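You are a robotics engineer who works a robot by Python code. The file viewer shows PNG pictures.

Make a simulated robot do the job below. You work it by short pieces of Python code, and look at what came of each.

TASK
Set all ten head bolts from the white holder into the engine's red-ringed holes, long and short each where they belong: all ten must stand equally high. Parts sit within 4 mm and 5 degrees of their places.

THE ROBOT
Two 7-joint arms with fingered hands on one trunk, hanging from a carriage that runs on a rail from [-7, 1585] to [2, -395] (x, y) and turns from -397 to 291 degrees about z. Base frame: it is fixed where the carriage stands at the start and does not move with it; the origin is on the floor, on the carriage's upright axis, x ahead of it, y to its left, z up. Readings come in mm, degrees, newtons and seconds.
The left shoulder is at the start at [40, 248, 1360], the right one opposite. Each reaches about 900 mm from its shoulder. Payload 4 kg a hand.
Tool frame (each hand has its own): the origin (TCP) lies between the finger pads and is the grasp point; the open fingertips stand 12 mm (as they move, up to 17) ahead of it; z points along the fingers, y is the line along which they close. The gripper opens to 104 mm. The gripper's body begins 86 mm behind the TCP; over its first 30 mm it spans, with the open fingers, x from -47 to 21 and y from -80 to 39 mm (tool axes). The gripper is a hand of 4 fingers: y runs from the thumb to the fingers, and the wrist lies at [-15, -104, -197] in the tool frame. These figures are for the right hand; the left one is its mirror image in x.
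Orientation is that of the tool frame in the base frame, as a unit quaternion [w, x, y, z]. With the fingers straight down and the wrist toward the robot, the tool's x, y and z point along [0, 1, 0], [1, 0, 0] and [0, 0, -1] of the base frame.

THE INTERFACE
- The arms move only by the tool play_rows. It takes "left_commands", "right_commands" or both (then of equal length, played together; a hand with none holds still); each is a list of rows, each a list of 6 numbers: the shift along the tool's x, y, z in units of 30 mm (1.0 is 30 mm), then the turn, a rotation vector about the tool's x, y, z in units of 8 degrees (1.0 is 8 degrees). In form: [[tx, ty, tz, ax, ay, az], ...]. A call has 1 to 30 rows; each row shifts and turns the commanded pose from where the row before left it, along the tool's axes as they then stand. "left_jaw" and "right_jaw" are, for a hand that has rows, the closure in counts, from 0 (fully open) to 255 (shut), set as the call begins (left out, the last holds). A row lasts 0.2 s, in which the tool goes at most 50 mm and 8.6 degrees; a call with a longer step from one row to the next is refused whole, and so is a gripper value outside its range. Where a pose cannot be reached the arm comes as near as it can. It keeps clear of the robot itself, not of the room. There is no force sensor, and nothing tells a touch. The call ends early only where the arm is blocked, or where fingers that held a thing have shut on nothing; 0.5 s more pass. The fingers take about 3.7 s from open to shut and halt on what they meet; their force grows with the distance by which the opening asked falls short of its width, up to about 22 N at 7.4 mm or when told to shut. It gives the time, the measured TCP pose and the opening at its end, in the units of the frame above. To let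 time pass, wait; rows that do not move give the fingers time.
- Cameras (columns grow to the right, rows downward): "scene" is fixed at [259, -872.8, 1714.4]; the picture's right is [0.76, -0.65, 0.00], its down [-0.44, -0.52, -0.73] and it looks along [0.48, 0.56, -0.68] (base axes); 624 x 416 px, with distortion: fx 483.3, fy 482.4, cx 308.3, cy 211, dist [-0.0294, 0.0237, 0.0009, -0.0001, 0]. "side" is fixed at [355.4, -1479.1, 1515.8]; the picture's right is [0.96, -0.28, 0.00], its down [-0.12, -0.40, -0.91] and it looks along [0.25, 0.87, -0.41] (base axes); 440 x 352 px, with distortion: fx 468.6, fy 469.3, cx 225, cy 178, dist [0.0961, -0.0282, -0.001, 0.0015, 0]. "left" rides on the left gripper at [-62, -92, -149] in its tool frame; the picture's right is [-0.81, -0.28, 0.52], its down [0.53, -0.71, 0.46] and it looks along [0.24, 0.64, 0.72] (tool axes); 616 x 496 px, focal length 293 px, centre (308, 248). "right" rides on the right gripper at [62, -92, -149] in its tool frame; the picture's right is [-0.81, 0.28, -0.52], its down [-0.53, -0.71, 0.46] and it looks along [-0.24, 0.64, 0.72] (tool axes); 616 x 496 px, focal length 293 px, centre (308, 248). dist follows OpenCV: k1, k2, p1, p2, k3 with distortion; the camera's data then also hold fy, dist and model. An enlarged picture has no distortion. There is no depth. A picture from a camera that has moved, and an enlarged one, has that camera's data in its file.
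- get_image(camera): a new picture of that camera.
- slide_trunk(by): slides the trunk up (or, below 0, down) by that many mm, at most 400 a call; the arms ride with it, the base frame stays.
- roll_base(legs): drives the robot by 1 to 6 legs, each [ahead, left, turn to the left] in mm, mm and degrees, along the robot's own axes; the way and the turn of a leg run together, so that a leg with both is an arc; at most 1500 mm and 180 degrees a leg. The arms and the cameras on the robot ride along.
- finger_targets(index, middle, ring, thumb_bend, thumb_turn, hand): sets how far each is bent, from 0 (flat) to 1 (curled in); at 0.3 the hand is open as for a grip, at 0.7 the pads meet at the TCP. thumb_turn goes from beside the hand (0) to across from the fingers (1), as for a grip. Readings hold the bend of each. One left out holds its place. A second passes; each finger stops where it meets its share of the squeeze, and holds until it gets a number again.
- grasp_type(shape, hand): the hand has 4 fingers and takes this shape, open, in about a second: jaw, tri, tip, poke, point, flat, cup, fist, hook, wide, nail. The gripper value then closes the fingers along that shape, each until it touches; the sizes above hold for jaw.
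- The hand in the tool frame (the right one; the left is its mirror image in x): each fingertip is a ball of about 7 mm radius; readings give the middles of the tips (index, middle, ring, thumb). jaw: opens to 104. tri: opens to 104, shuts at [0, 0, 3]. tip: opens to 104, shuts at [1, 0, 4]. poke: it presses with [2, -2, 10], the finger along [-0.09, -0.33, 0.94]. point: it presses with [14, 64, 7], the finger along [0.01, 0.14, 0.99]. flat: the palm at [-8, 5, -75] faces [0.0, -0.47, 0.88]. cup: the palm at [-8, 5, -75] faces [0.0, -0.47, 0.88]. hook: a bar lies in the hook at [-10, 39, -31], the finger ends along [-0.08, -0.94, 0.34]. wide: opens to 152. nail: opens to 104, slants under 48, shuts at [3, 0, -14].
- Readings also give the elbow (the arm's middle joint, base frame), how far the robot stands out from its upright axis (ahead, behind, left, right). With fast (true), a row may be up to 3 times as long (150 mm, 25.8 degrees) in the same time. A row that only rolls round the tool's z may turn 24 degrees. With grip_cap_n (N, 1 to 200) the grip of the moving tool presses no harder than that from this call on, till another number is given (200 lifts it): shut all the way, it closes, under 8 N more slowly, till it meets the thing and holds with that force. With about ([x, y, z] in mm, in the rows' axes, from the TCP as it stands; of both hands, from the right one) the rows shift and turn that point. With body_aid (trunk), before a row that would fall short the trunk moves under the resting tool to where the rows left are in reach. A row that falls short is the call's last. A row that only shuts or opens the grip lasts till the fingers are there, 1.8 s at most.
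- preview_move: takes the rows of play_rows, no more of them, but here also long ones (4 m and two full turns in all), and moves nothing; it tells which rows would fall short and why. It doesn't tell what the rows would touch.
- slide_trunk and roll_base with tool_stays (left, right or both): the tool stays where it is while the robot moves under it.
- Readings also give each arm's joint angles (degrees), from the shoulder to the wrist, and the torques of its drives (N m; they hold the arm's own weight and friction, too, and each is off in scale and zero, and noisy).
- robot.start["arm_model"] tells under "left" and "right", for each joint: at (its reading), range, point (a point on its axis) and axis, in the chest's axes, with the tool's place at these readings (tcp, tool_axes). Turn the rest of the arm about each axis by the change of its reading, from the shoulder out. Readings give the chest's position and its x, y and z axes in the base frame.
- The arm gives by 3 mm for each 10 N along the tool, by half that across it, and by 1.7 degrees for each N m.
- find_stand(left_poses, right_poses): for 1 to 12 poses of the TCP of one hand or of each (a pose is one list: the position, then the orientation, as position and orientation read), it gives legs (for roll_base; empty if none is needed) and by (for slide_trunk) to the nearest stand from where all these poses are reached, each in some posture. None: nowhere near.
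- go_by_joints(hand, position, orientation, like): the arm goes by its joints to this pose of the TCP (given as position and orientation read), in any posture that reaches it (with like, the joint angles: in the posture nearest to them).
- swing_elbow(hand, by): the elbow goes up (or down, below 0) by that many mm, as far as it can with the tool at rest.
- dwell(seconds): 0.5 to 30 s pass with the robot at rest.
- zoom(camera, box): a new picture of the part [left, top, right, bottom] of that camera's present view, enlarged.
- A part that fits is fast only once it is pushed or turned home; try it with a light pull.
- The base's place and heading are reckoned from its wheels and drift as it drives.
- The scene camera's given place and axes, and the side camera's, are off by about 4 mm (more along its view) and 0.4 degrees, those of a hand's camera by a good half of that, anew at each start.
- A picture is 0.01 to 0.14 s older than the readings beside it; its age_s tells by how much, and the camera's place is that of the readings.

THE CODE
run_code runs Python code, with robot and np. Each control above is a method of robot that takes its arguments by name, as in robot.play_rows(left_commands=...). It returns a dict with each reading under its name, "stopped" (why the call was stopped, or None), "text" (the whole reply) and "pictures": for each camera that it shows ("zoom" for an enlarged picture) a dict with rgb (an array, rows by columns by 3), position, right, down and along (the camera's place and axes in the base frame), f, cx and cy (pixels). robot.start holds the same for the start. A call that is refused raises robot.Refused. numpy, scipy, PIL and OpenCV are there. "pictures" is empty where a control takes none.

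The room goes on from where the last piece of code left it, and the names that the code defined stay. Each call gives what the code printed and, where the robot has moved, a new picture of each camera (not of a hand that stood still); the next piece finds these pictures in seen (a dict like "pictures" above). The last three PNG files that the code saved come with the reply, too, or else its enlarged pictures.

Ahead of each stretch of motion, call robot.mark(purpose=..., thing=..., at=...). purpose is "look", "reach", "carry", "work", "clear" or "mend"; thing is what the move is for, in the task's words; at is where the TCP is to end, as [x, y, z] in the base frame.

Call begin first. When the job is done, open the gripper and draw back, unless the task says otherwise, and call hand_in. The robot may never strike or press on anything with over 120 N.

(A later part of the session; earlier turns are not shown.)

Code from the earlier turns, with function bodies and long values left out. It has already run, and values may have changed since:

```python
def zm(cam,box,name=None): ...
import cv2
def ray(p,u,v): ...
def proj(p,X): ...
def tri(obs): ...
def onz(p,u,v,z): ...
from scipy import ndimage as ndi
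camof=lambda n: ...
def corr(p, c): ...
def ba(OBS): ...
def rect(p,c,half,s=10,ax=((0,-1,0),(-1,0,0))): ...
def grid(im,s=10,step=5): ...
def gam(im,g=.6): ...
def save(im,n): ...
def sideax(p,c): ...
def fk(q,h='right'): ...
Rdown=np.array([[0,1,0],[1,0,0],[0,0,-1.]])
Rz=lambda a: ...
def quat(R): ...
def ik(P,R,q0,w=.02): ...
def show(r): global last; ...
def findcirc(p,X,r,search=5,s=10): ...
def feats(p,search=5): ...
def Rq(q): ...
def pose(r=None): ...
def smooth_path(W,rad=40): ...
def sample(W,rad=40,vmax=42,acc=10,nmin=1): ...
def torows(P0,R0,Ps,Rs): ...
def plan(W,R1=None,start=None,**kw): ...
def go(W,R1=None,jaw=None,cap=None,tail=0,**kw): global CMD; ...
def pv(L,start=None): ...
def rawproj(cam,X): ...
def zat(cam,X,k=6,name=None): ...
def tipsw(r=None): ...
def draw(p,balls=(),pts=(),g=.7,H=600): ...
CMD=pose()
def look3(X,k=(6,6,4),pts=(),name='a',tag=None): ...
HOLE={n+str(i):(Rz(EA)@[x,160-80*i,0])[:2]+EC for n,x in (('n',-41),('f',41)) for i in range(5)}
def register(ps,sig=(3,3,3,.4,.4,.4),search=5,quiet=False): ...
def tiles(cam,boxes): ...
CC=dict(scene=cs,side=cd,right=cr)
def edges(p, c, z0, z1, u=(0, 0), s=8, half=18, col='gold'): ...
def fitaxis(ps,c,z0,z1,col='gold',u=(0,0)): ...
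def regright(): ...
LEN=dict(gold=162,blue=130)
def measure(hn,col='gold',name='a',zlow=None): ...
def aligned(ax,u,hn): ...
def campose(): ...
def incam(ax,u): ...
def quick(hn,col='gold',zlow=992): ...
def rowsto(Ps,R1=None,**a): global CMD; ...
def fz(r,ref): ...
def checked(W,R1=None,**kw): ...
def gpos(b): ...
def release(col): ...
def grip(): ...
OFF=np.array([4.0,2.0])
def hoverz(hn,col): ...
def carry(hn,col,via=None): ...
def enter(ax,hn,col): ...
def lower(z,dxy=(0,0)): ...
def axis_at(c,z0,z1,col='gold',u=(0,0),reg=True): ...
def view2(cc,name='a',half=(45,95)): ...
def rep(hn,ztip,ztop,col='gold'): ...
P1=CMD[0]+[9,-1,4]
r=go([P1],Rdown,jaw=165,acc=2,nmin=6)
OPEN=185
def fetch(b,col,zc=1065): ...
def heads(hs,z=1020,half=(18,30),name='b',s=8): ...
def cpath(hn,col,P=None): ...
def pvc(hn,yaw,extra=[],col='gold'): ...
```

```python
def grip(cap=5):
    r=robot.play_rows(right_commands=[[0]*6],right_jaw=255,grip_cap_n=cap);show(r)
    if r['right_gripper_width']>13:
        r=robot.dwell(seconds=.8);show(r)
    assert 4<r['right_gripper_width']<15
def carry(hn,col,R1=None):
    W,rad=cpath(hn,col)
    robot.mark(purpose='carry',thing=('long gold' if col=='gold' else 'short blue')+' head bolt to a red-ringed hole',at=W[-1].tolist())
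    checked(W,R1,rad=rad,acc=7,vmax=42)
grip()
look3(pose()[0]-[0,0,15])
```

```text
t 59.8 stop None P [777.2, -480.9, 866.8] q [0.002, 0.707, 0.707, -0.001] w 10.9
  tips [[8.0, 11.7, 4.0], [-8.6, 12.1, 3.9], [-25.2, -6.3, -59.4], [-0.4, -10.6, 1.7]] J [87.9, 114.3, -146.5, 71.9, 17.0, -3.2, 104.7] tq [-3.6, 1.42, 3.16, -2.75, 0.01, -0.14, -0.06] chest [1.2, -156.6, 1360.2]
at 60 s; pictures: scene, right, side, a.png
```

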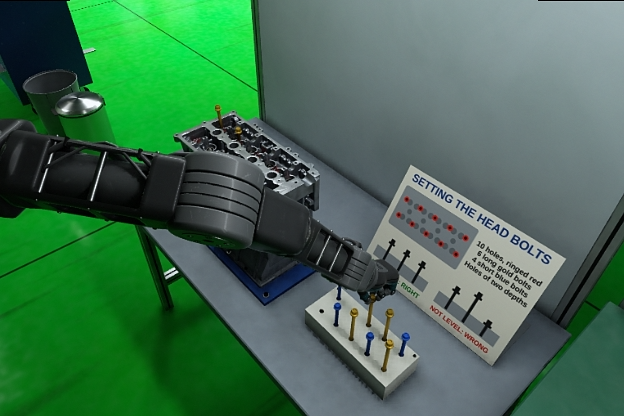

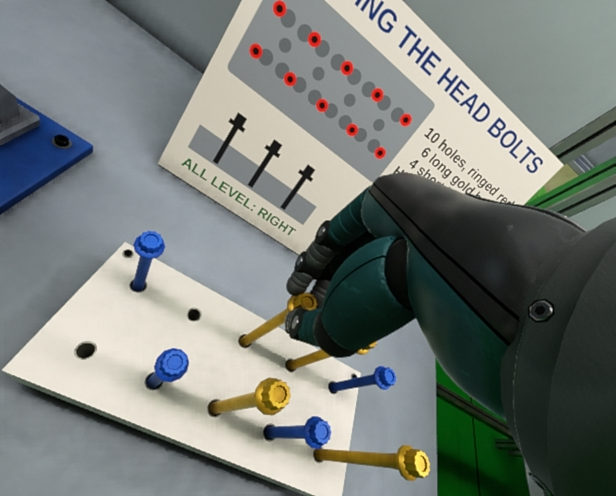

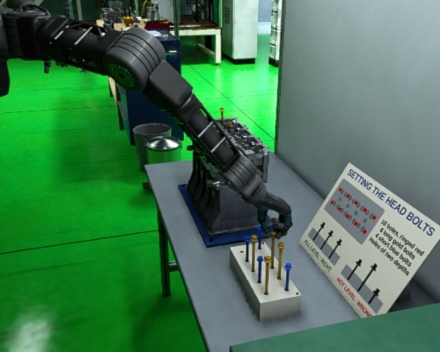

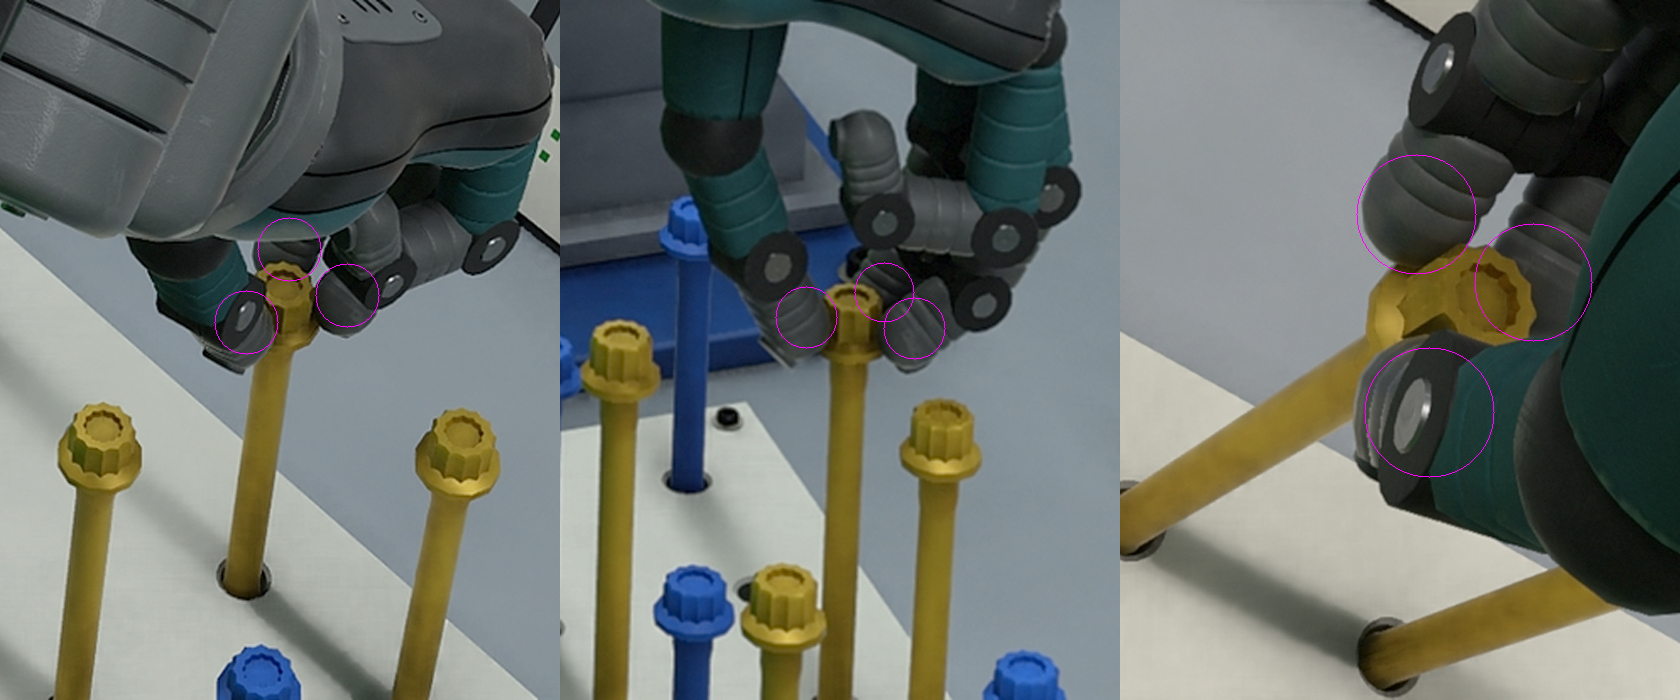

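```python
P=CMD[0].copy()
robot.mark(purpose='carry',thing='long gold head bolt to a red-ringed hole',at=cpath('n0','gold')[0][-1].tolist())
r=rowsto([P+[0,0,d] for d in (5,14,25,35)])
look3(pose()[0]-[0,0,15],name='b')
if r['right_gripper_width']>7:
    W,rad=cpath('n0','gold',P);checked(W,rad=rad,acc=7,vmax=42)
    ax,u=measure('n0',zlow=992);incam(ax,u)
```

```text
t 61.1 stop None P [778.4, -482.3, 902.6] q [0.003, 0.707, 0.707, -0.002] w 8.4
  tips [[9.2, 9.9, 3.8], [-8.3, 10.7, 3.9], [-25.0, -4.8, -63.7], [1.6, -10.9, 2.9]] J [73.3, 115.4, -134.2, 77.2, 19.9, -3.1, 105.0] tq [-2.81, 4.82, 3.17, -3.98, 0.09, -0.12, -0.02] chest [1.1, -156.5, 1360.2]
  rows 4 err [ 2.18 -0.93  0.33] [-0.41 -0.08 -0.  ]
t 67.2 stop None P [736.4, 146.8, 1152.6] q [0.003, 0.707, 0.707, -0.002] w 6.5
  tips [[9.2, 9.9, 3.8], [-8.3, 10.7, 3.9], [-25.0, -4.8, -63.7], [0.0, -11.1, 4.0]] J [-47.9, 135.4, 21.8, 84.8, 83.5, -59.5, 96.6] tq [14.39, 6.48, 4.84, -5.58, -0.48, -0.02, 0.01] chest [1.9, -157.4, 1360.5]
  rows 25 err [ 1.95  0.95 -4.4 ] [-0.41 -0.08 -0.  ]
  reg n 53 c [-1.18  0.99  1.   -0.11  0.12  0.03] med 0.1
  axis fit [(134, -0.01, 0.06), (134, 0.02, 0.07), (83, 0.01, 0.11)]
  head-hole [ 0.17 -0.79] tip-hole [-1.58 -9.86] tilt [0.62 3.21] head-TCP [2.22 0.26]
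  cam [ 645.19  209.71 1299.62] bolt in cam [ -1.2   33.47 182.06] [ 27.57 -28.1  -41.63]
at 67 s; pictures: scene, right, side, b.png, a.png
```

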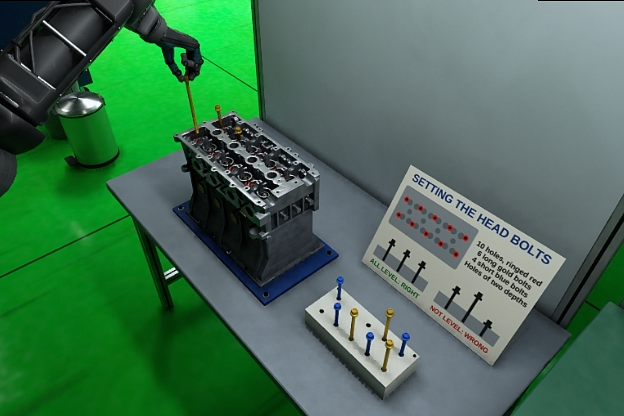

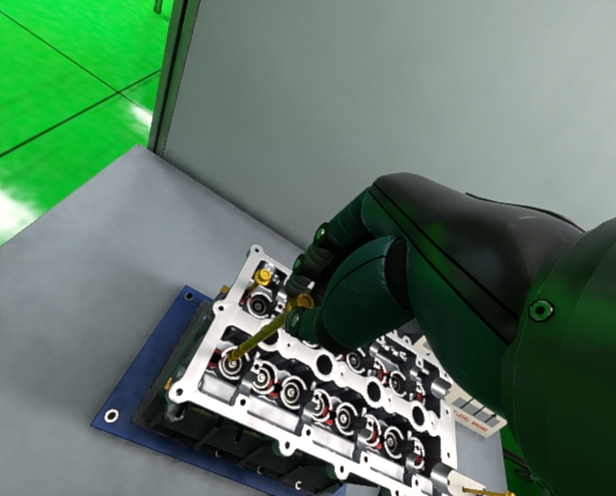

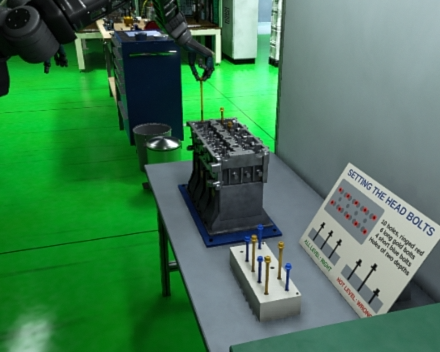

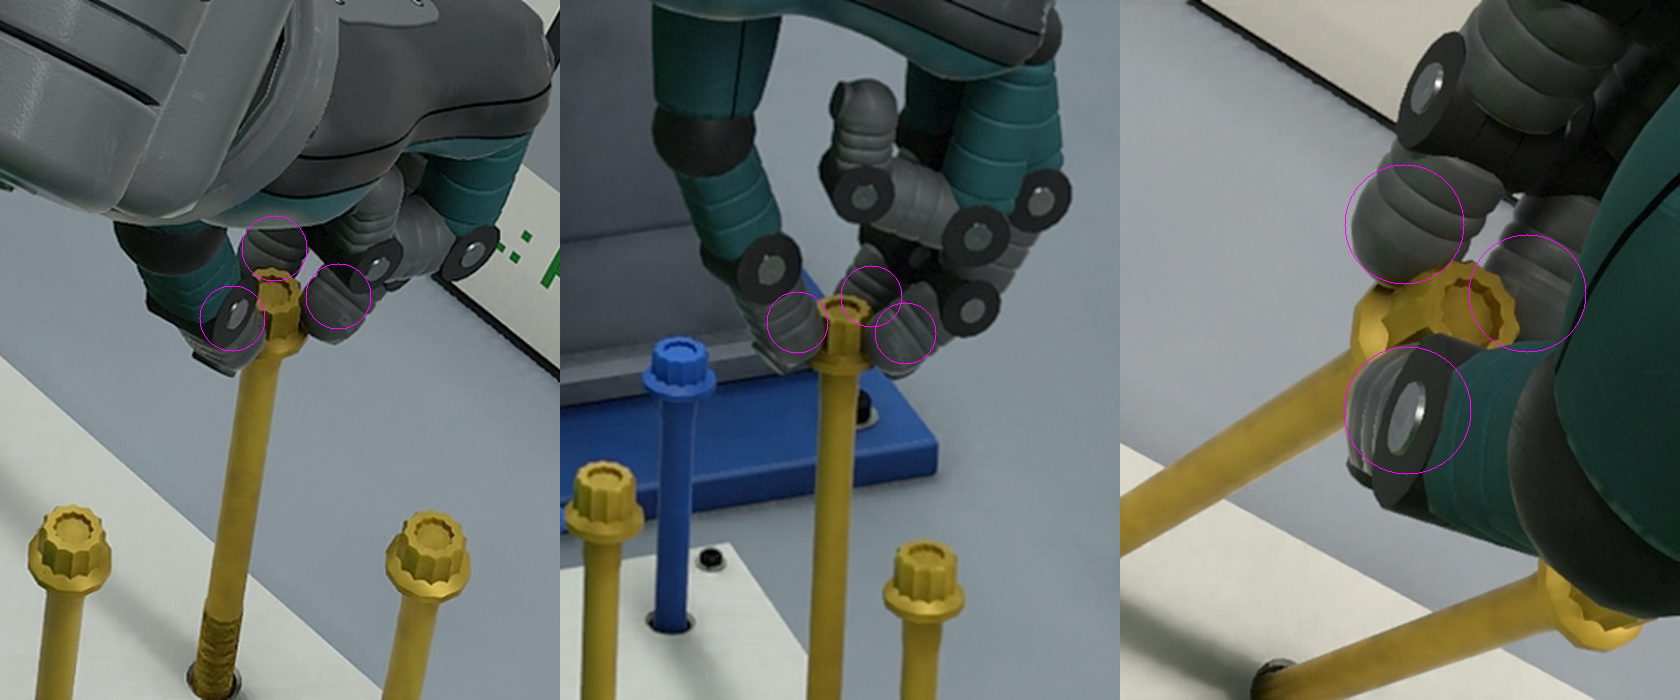

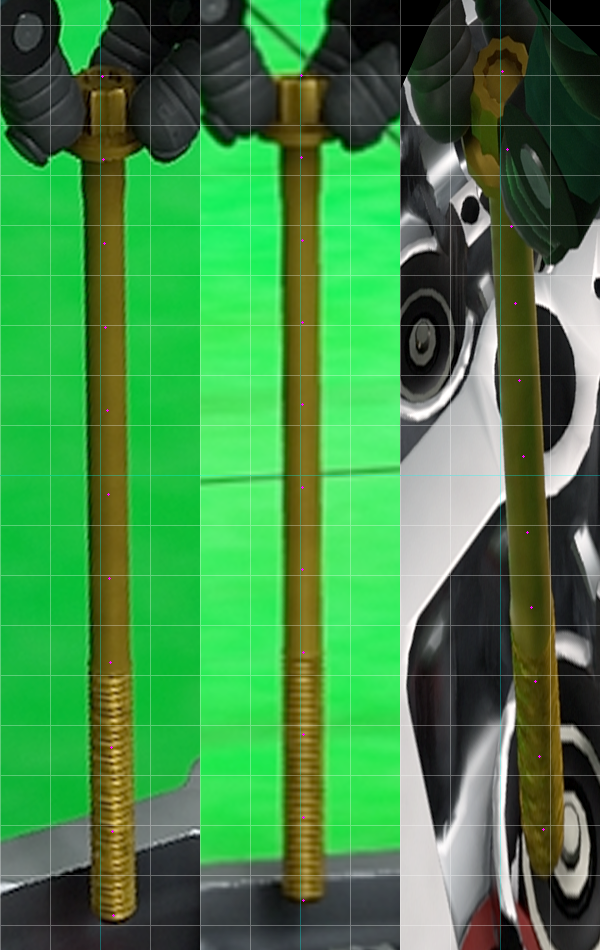

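```python
def cmask(im,col):
    im=im.astype(np.float32);R,G,B=im[...,0],im[...,1],im[...,2]
    return ((R-B)/(R+B+12)>.3)&(G<1.2*R)&(G>.5*R) if col=='gold' else ((B-R)/(R+B+12)>.3)&(B>1.15*G)
def headz(X,col):
    X=np.array(X,float);p=corr(zat('side',X,6),CC['side'])
    m=cmask(cv2.GaussianBlur(rect(p,X,(2,14),10,sideax(p,X)),(0,0),1.5),col).mean(1)>.4
    m=ndi.binary_opening(m,np.ones(10))
    if not m.any(): return np.nan
    d=p['position']-X;return X[2]+14-np.argmax(m)/10-6*d[2]/np.hypot(*d[:2])
def state(hn,col):
    ax,u=measure(hn,col,zlow=992);hz=headz(ax(pose()[0][2]),col);print('  head z',round(hz,1),'cmd z',round(CMD[0][2],1))
    if not abs(hz-pose()[0][2])<6: print('  head z doubtful');hz=pose()[0][2]
    return ax,u,hz
NAME=dict(gold='long gold head bolt',blue='short blue head bolt')
def insert(hn,col,tries=4):
    L=LEN[col];ax,u,hz=state(hn,col)
    robot.mark(purpose='carry',thing=NAME[col]+' into the red-ringed hole',at=[*(HOLE[hn]-OFF).tolist(),957.+L])
    for i in range(tries):
        e=ax(hz-L)[:2]-HOLE[hn];t=np.degrees(np.linalg.norm(u))
        if np.linalg.norm(e)<3 and t<1.5 and hz-L<979: break
        if t>9 or i==tries-1: print('NOT ALIGNED');return None
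        P1,R1=aligned(ax,u,hn);P1[2]-=hz-L-973
        go([P1],R1,acc=6,nmin=3);ax,u,hz=state(hn,col)
    P1=CMD[0]-np.r_[.9*e,0];D=hz-L-957;ref=last
    r=rowsto([P1-[0,0,D*d] for d in (.05,.22,.48,.75,1)]);f=fz(r,ref)
    ax,u,hz=state(hn,col);e=ax(961)[:2]-HOLE[hn];print('entered? F',round(f,1),'e',e,'tip z',hz-L)
    if np.linalg.norm(e)>2.7 or f>2.5 or hz-L>959.3: print('NOT IN');return None
    return ax,u,hz
def probe(hn,st):
    ax,u,hz=st;dz=CMD[0][2]-hz;d=HOLE[hn]-ax(hz)[:2]
    robot.mark(purpose='carry',thing='long gold head bolt down its hole, feeling for the bottom',at=[*(CMD[0][:2]+d).tolist(),1033.5])
    t=robot.preview_move(right_commands=torows(*CMD,[np.r_[CMD[0][:2]+d,1005+dz]],[CMD[1]]))['text']
    if not t.startswith('every'): print(t)
    f=lower(1033.3+dz,d*.8);h=headz(np.r_[HOLE[hn],1035],'gold');print('PROBE',hn,'F',round(f,1),'head z',round(h,1));return f,h
st=insert('n0','gold')
if st: f,h=probe('n0',st);view2(np.r_[HOLE['n0'],1020],'b',half=(45,50))
```

```text
reg n 47 c [-1.38  1.07  1.28 -0.12  0.15  0.01] med 0.11
  axis fit [(134, -0.01, 0.06), (134, 0.02, 0.07), (82, 0.01, 0.11)]
  head-hole [ 0.17 -0.81] tip-hole [-1.6  -9.91] tilt [0.63 3.22] head-TCP [2.21 0.25]
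  head z 1151.4 cmd z 1157.0
t 68.2 stop None P [736.9, 146.7, 1137.1] q [-0.015, 0.707, 0.707, 0.022] w 6.5
  tips [[9.2, 9.9, 3.8], [-8.3, 10.7, 3.9], [-25.0, -4.8, -63.7], [0.0, -11.1, 4.0]] J [-48.1, 133.8, 20.8, 87.2, 79.4, -56.0, 101.8] tq [14.55, 6.18, 4.61, -4.69, -0.58, -0.06, -0.01] chest [2.0, -157.5, 1360.5]
  rows 3 err [ 2.62  0.04 -3.5 ] [-0.22  0.06  0.  ]
  reg n 37 c [-3.02  1.13  2.25 -0.08  0.2   0.04] med 0.1
  axis fit [(122, -0.05, 0.05), (122, 0.06, 0.08), (91, 0.03, 0.08)]
  head-hole [-0.   -0.43] tip-hole [0.14 0.58] tilt [-0.05 -0.36] head-TCP [1.54 0.73]
  head z 1135.9 cmd z 1140.6
t 69.6 stop None P [736.1, 146.5, 1119.9] q [-0.015, 0.707, 0.707, 0.024] w 6.5
  tips [[9.2, 9.9, 3.8], [-8.3, 10.7, 3.9], [-25.0, -4.8, -63.7], [0.0, -11.1, 4.0]] J [-50.1, 134.0, 20.7, 87.1, 78.2, -54.7, 103.6] tq [14.24, 6.21, 4.52, -4.63, -0.61, -0.06, -0.01] chest [2.0, -157.4, 1360.5]
  rows 5 err [ 1.95  0.37 -3.75] [-0.05 -0.1  -0.  ]
  reg n 30 c [-1.66  0.57  1.72 -0.09  0.1   0.09] med 0.11
  axis fit [(103, 0.0, 0.05), (105, 0.0, 0.06), (76, 0.02, 0.06)]
  head-hole [-0.46 -0.98] tip-hole [-0.62 -1.31] tilt [0.06 0.12] head-TCP [1.89 0.38]
  head z 1118.8 cmd z 1123.6
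entered? F 0.3 e [-0.61 -1.3 ] tip z 956.7862727556294
t 71.8 stop None P [737.3, 148.0, 1036.7] q [-0.015, 0.707, 0.707, 0.024] w 6.5
  tips [[9.2, 9.9, 3.8], [-8.3, 10.7, 3.9], [-25.0, -4.8, -63.7], [0.0, -11.1, 4.0]] J [-61.9, 136.3, 21.4, 82.9, 73.1, -48.3, 111.6] tq [14.08, 3.88, 3.16, -3.75, -0.34, -0.25, -0.04] chest [2.1, -157.3, 1360.6]
  rows 9 err [ 2.78  1.08 -1.46] [-0.05 -0.1  -0.  ]
F at 1038.1613545729701 3.1497739251634047
PROBE n0 F 3.1 head z 1035.7
at 72 s; pictures: scene, right, side, a.png, b.png
```

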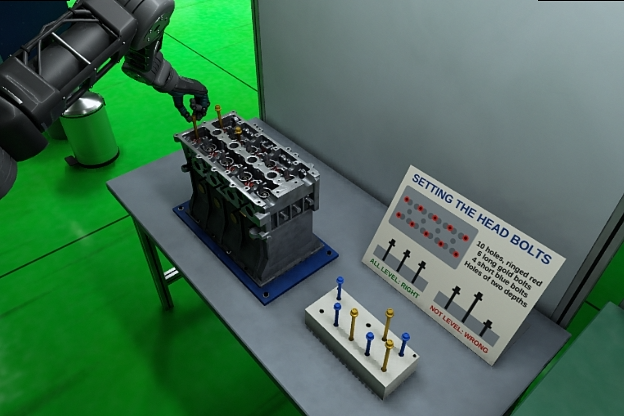

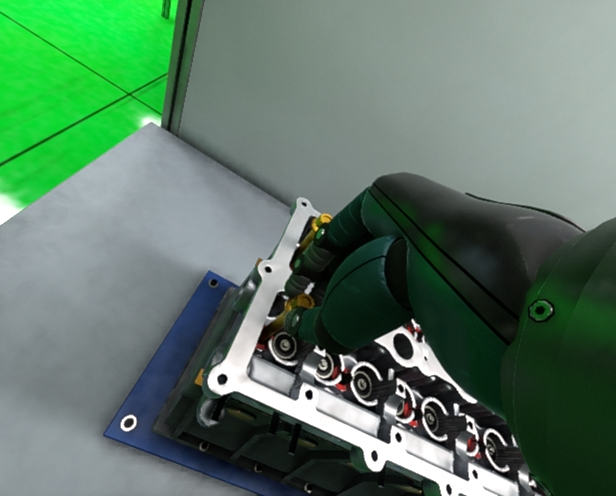

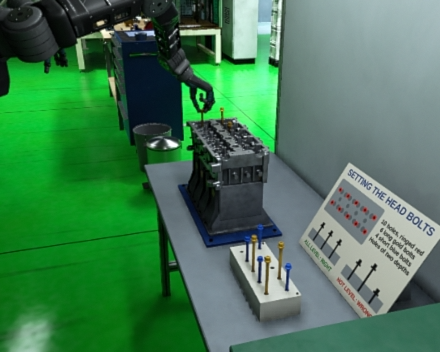

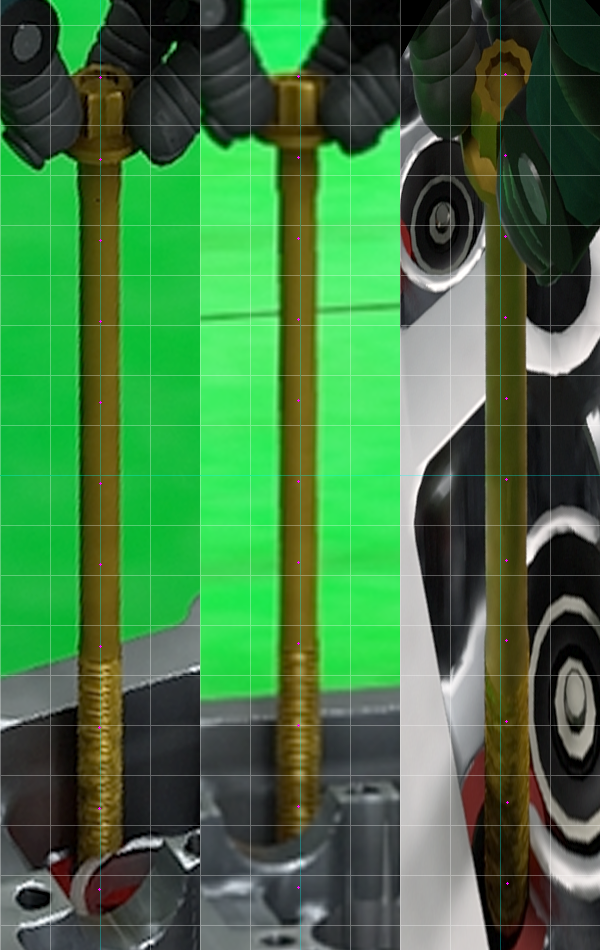

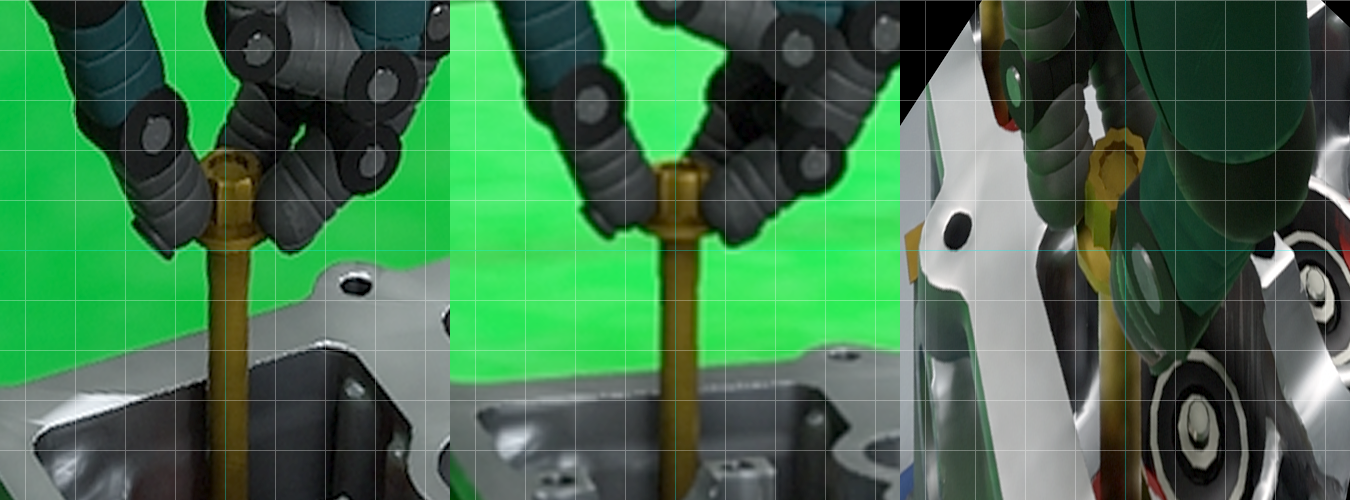

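```python
print(headz(np.r_[HOLE['f0']+[-5,0],1035],'gold'),headz(np.r_[HOLE['f1']+[1,0],1005],'gold'))
ref=last
r=rowsto([CMD[0]-[0,0,2.5]]);print(fz(r,ref),headz(np.r_[HOLE['n0'],1035],'gold'))
```

```text
1036.7025771122246 1004.0125844664592
t 72.3 stop None P [737.5, 148.1, 1037.0] q [-0.015, 0.706, 0.707, 0.024] w 6.3
  tips [[9.2, 9.9, 3.8], [-9.3, 9.3, 4.2], [-25.0, -4.8, -63.7], [0.0, -11.1, 4.0]] J [-62.1, 136.4, 21.5, 82.8, 72.9, -48.2, 111.8] tq [10.96, 3.5, 2.57, -2.3, -0.01, -0.04, -0.08] chest [2.4, -157.2, 1360.6]
  rows 1 err [2.98 1.18 1.34] [-0.05 -0.11  0.08]
4.505394438715954 1035.4826887843888
at 72 s; pictures: scene, side, 438_zoom.png, 439_zoom.png, 441_zoom.png
```

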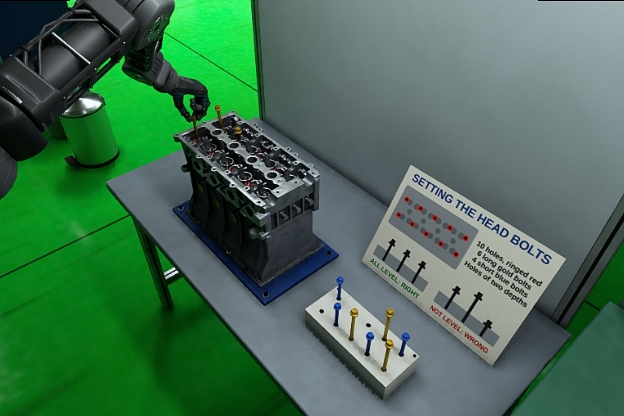

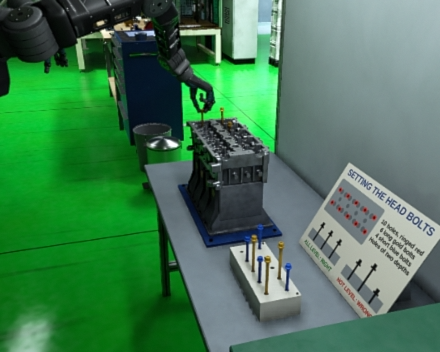

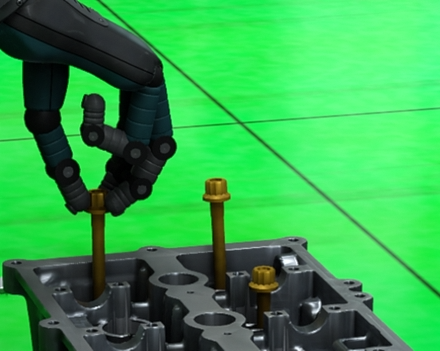

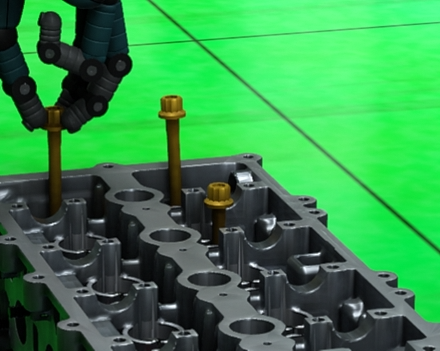

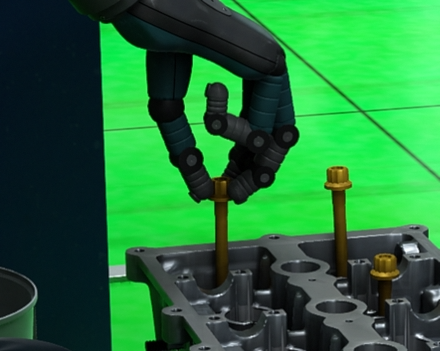

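```python
KIND=dict(f0='shallow',f1='deep',n0='shallow')
def probe(hn,st):
    global DZ
    ax,u,hz=st;DZ=CMD[0][2]-hz;d=HOLE[hn]-ax(hz)[:2]
    robot.mark(purpose='carry',thing='long gold head bolt down its hole, feeling for the bottom',at=[*(CMD[0][:2]+d).tolist(),1033.])
    t=robot.preview_move(right_commands=torows(*CMD,[np.r_[CMD[0][:2]+d,1004+DZ]],[CMD[1]]))['text']
    if not t.startswith('every'): print(t)
    f=lower(1031.3+DZ,d*.8);h=headz(np.r_[HOLE[hn],1034],'gold')
    k='shallow' if (h>1034.3 and f>2.5) else 'deep' if (h<1033.3 and f<3) else '?'
    KIND[hn]=k;print('PROBE',hn,'F',round(f,1),'head z',round(h,1),k);return k
def hop(h0,h1,ztip=1006):
    P=CMD[0];h=P[:2]+HOLE[h1]-HOLE[h0];zt=ztip+162+4;tg=np.r_[h,(993 if h1[1] in '04' else 975)+162+4]
    robot.mark(purpose='carry',thing='long gold head bolt from the shallow hole to the next hole',at=tg.tolist())
    checked([(P[0],P[1],zt),(h[0],h[1],zt),tg],rad=[14,16],acc=6,vmax=20)
hop('n0','n1')
st=insert('n1','gold')
if st: k=probe('n1',st);view2(np.r_[HOLE['n1'],1020],'b',half=(45,50))
```

```text
t 75.6 stop None P [736.2, 66.0, 1136.5] q [-0.015, 0.707, 0.707, 0.023] w 7.4
  tips [[9.2, 9.9, 3.8], [-9.3, 9.3, 4.2], [-25.0, -4.8, -63.7], [0.9, -10.5, 3.0]] J [-32.9, 122.3, 9.7, 100.3, 70.7, -57.7, 102.4] tq [11.3, 8.93, 5.24, -3.69, -0.64, -0.08, -0.02] chest [1.9, -157.3, 1360.3]
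  rows 15 err [ 1.52 -0.92 -4.5 ] [-0.14 -0.02 -0.  ]
  reg n 36 c [-1.23  1.13  0.17 -0.15  0.19  0.14] med 0.09
  axis fit [(103, -0.14, 0.12), (122, 0.13, 0.17), (84, 0.02, 0.1)]
  head-hole [-0.87 -0.61] tip-hole [0.74 1.06] tilt [-0.57 -0.59] head-TCP [1.54 1.24]
  head z 1136.1 cmd z 1141.0
t 76.9 stop None P [736.2, 67.5, 1121.2] q [-0.015, 0.707, 0.707, 0.024] w 7.4
  tips [[9.2, 9.9, 3.8], [-9.3, 9.3, 4.2], [-25.0, -4.8, -63.7], [0.9, -10.5, 3.0]] J [-35.6, 122.4, 10.3, 99.8, 69.4, -56.4, 104.1] tq [11.59, 8.59, 5.13, -3.69, -0.64, -0.06, 0.0] chest [1.9, -157.4, 1360.3]
  rows 5 err [ 2.19  1.54 -2.72] [-0.05 -0.1  -0.  ]
  reg n 40 c [-0.79 -0.6  -0.   -0.04  0.13  0.01] med 0.08
  axis fit [(98, 0.01, 0.09), (107, -0.01, 0.12), (83, 0.0, 0.08)]
  head-hole [-0.08  0.4 ] tip-hole [1.09 2.33] tilt [-0.41 -0.68] head-TCP [2.33 0.75]
  head z 1121.2 cmd z 1123.9
entered? F 0.1 e [1.08 2.31] tip z 959.2235949347205
t 79.1 stop None P [735.6, 66.6, 1031.7] q [-0.015, 0.707, 0.707, 0.024] w 7.1
  tips [[9.2, 9.9, 3.8], [-9.3, 9.3, 4.2], [-25.0, -4.8, -63.7], [0.9, -10.5, 3.0]] J [-51.6, 124.1, 13.7, 95.9, 61.2, -49.6, 115.0] tq [12.6, 6.49, 4.41, -3.27, -0.48, -0.29, -0.04] chest [2.0, -157.4, 1360.3]
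  rows 9 err [ 1.52  0.96 -2.3 ] [-0.05 -0.1  -0.  ]
F at 1033.9963232074758 1.28061058077089
PROBE n1 F 1.3 head z 1029.3 deep
at 79 s; pictures: scene, right, side, a.png, b.png
```

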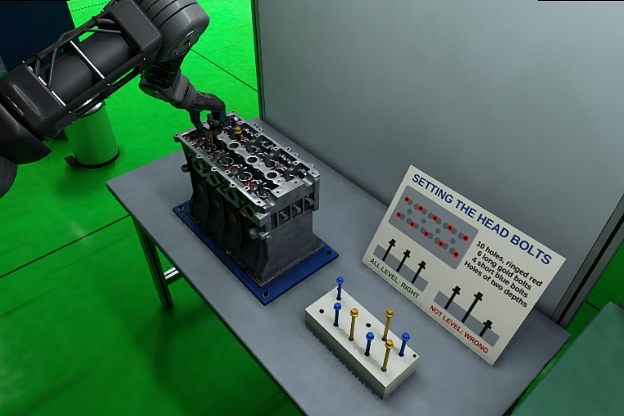

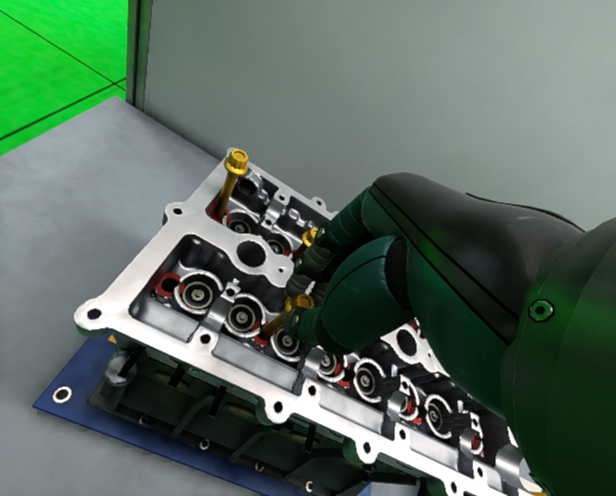

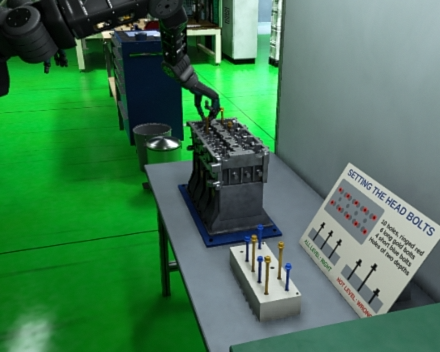

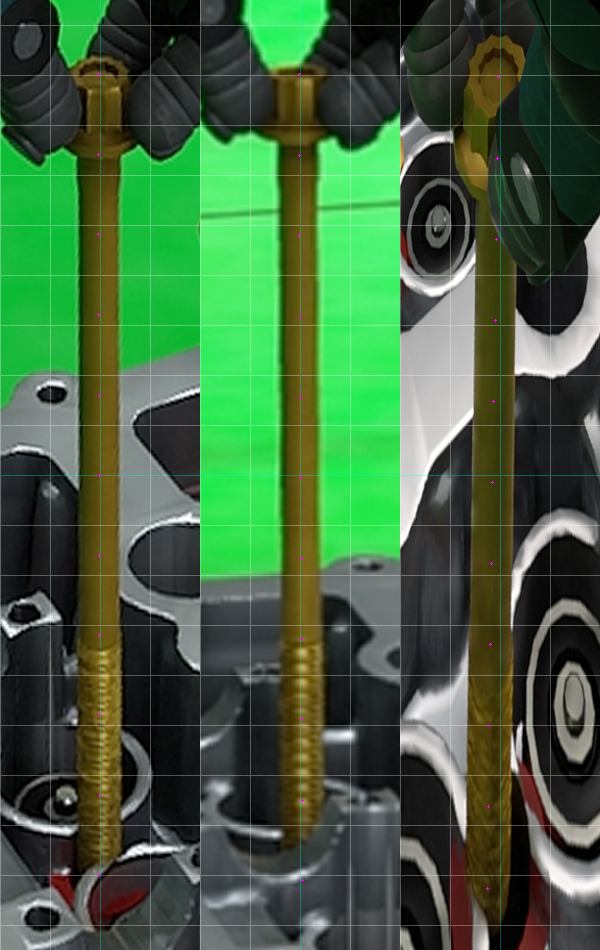

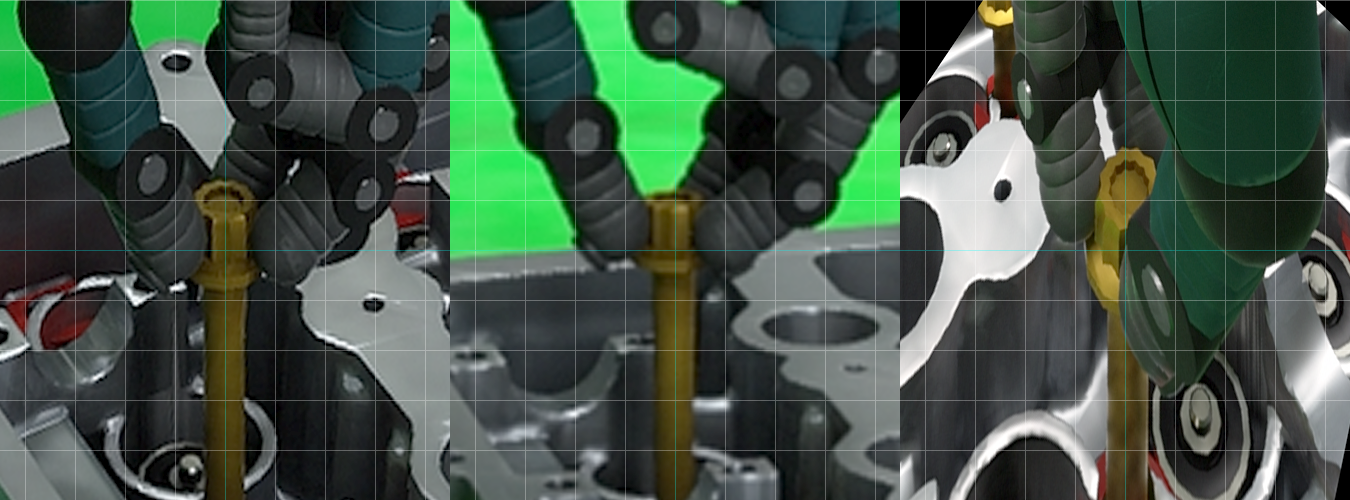

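```python
def seat(hn,col,hz,d=(0,0)):
    P=CMD[0];z=P[2]-(hz-1004.3)
    robot.mark(purpose='carry',thing=NAME[col]+' down to the bottom of its hole',at=[float(P[0]+d[0]),float(P[1]+d[1]),float(z)])
    ref=last;Ps,_=sample([P,np.r_[P[:2]+d,z+3]],acc=7,vmax=18)
    r=rowsto(list(Ps)+[Ps[-1]-[0,0,3]]);f=fz(r,ref);h=headz(np.r_[HOLE[hn],1005],col);print('SEAT F',round(f,1),'head',round(h,1))
    robot.mark(purpose='clear',thing=NAME[col]+' standing in its hole',at=(CMD[0]+[0,0,2]).tolist())
    r=rowsto([CMD[0]+[0,0,k] for k in (0,.5,1,2)],right_jaw=OPEN)
    print('released, head',round(headz(np.r_[HOLE[hn],1005],col),1));assert r['right_gripper_width']>23
seat('n1','gold',1029.3)
ax0,u0=axis_at(HOLE['f0']+[-4,0],985,1020);H0=ax0(1032);print(H0,np.degrees(u0))
g=np.r_[H0[:2]-[3.5,1.5],1036+4.0];P=CMD[0]
W=[(P[0],P[1],1072),(g[0],g[1],1072),g]
for yaw in (0,20):
    rows,end=plan(W,Rz(yaw)@Rdown,rad=[40,14],acc=8)
    print(robot.preview_move(right_commands=rows)['text'])
heads(['f0','f1','n1'],1015)
```

```text
t 80.4 stop None P [735.1, 66.0, 1005.6] q [-0.014, 0.707, 0.707, 0.023] w 6.2
  tips [[9.2, 9.9, 3.8], [-9.3, 9.3, 4.2], [-25.0, -4.8, -63.7], [-0.7, -10.8, 3.1]] J [-56.2, 124.9, 14.9, 94.4, 59.1, -48.0, 118.1] tq [12.57, 6.51, 4.45, -3.58, -0.54, -0.27, -0.02] chest [1.9, -157.4, 1360.3]
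  rows 5 err [ 1.02  0.36 -3.4 ] [-0.22 -0.1  -0.  ]
SEAT F -0.3 head 1005.4
t 82.3 stop None P [736.0, 66.0, 1009.8] q [-0.015, 0.707, 0.707, 0.024] w 28.0
  tips [[8.8, 20.9, 4.6], [-9.3, 21.3, 3.7], [-25.3, -6.8, -55.9], [0.5, -22.9, 3.3]] J [-55.7, 124.7, 14.9, 94.6, 59.2, -48.2, 117.9] tq [12.11, 5.75, 4.11, -2.99, -0.34, -0.33, -0.08] chest [2.0, -157.4, 1360.3]
  rows 4 err [ 1.92  0.36 -1.2 ] [-0.05 -0.1  -0.  ]
released, head 1004.3
  reg n 14 c [-1.19  2.05  1.36 -0.05  0.01  0.09] med 0.11
  axis fit [0, (8, -0.0, 0.04), (30, 0.01, 0.12)]
[ 817.4   152.26 1032.  ] [-0.33  1.93]
right hand would fall short: row 9 (row 9: joint 1, 2 at its end (1 is at the shoulder); short by 11.0 mm and 0.0 degrees; another posture of the arm reaches the last pose; with body_aid the robot looks for a place from which the rows are in reach)
right fingertips at the last pose, as now bent (base frame): [[837.0, 160.0, 1033.0], [838.0, 142.0, 1033.0], [809.0, 126.0, 1093.0], [793.0, 151.0, 1034.0]]
every row is in reach
right fingertips at the last pose, as now bent (base frame): [[833.0, 166.0, 1033.0], [840.0, 150.0, 1033.0], [818.0, 125.0, 1093.0], [795.0, 143.0, 1034.0]]
at 82 s; pictures: scene, right, side, b.png
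```

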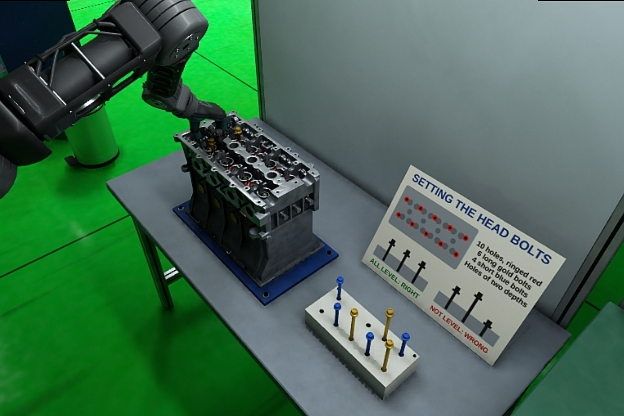

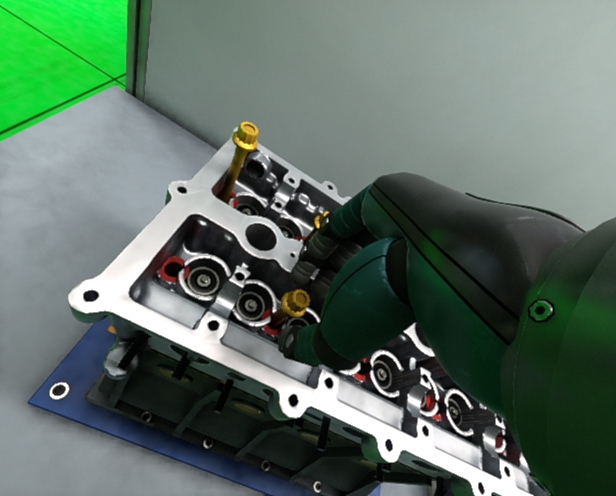

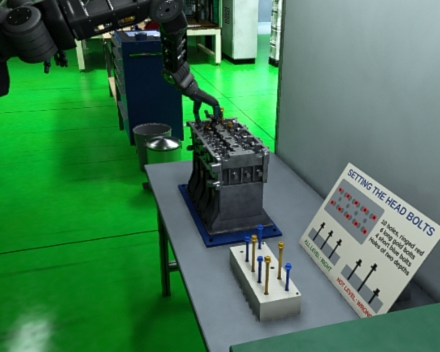

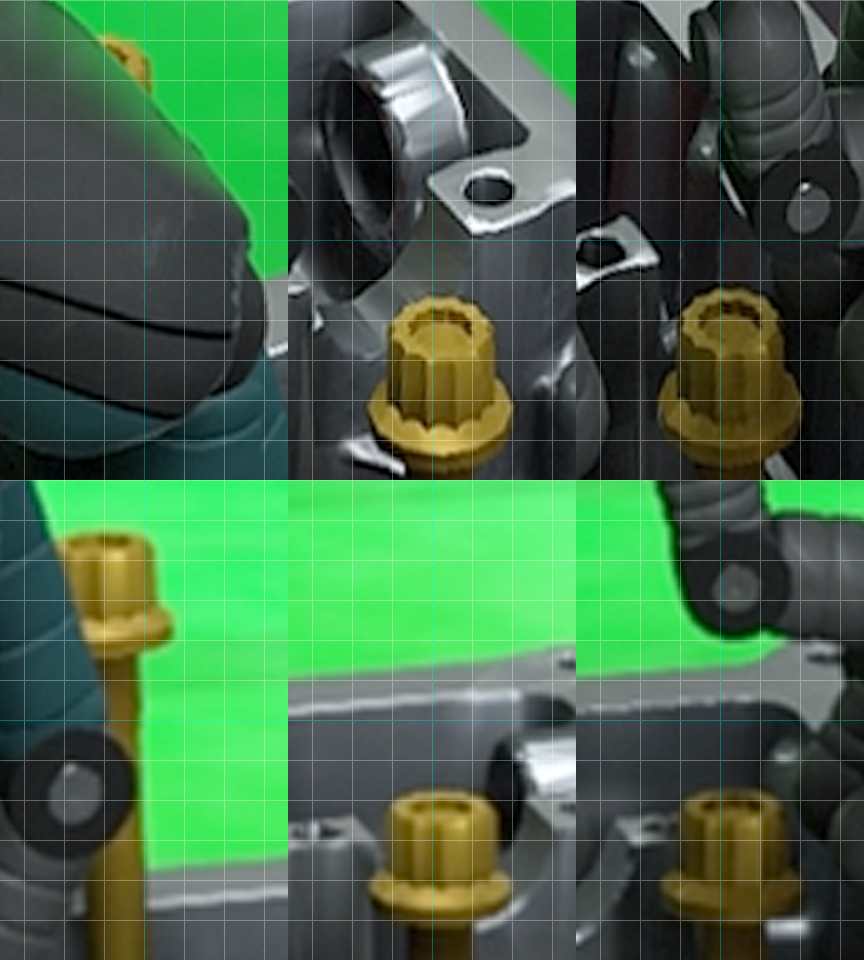

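```python
OFF=np.array([3.5,1.0])
g=np.array([813.1,150.6,1039.2]);P=CMD[0]
robot.mark(purpose='reach',thing='long gold head bolt standing too high in a shallow hole',at=g.tolist())
r=checked([(P[0],P[1],1075),(g[0],g[1],1075),g],Rz(25)@Rdown,rad=[40,16],acc=7)
look3(pose()[0]-[0,0,15])
```

```text
t 84.9 stop None P [816.2, 151.0, 1035.8] q [-0.001, 0.537, 0.844, -0.001] w 27.8
  tips [[8.8, 20.9, 4.6], [-9.3, 21.3, 3.7], [-25.3, -6.8, -55.9], [0.5, -22.9, 3.3]] J [-66.7, 137.2, 15.7, 64.6, 97.6, -25.4, 63.5] tq [15.52, 4.05, 3.11, -5.92, -0.25, 0.28, -0.05] chest [2.0, -157.3, 1360.5]
  rows 11 err [ 3.1  0.4 -3.4] [-0.04  0.16  0.07]
at 85 s; pictures: scene, right, side, a.png
```

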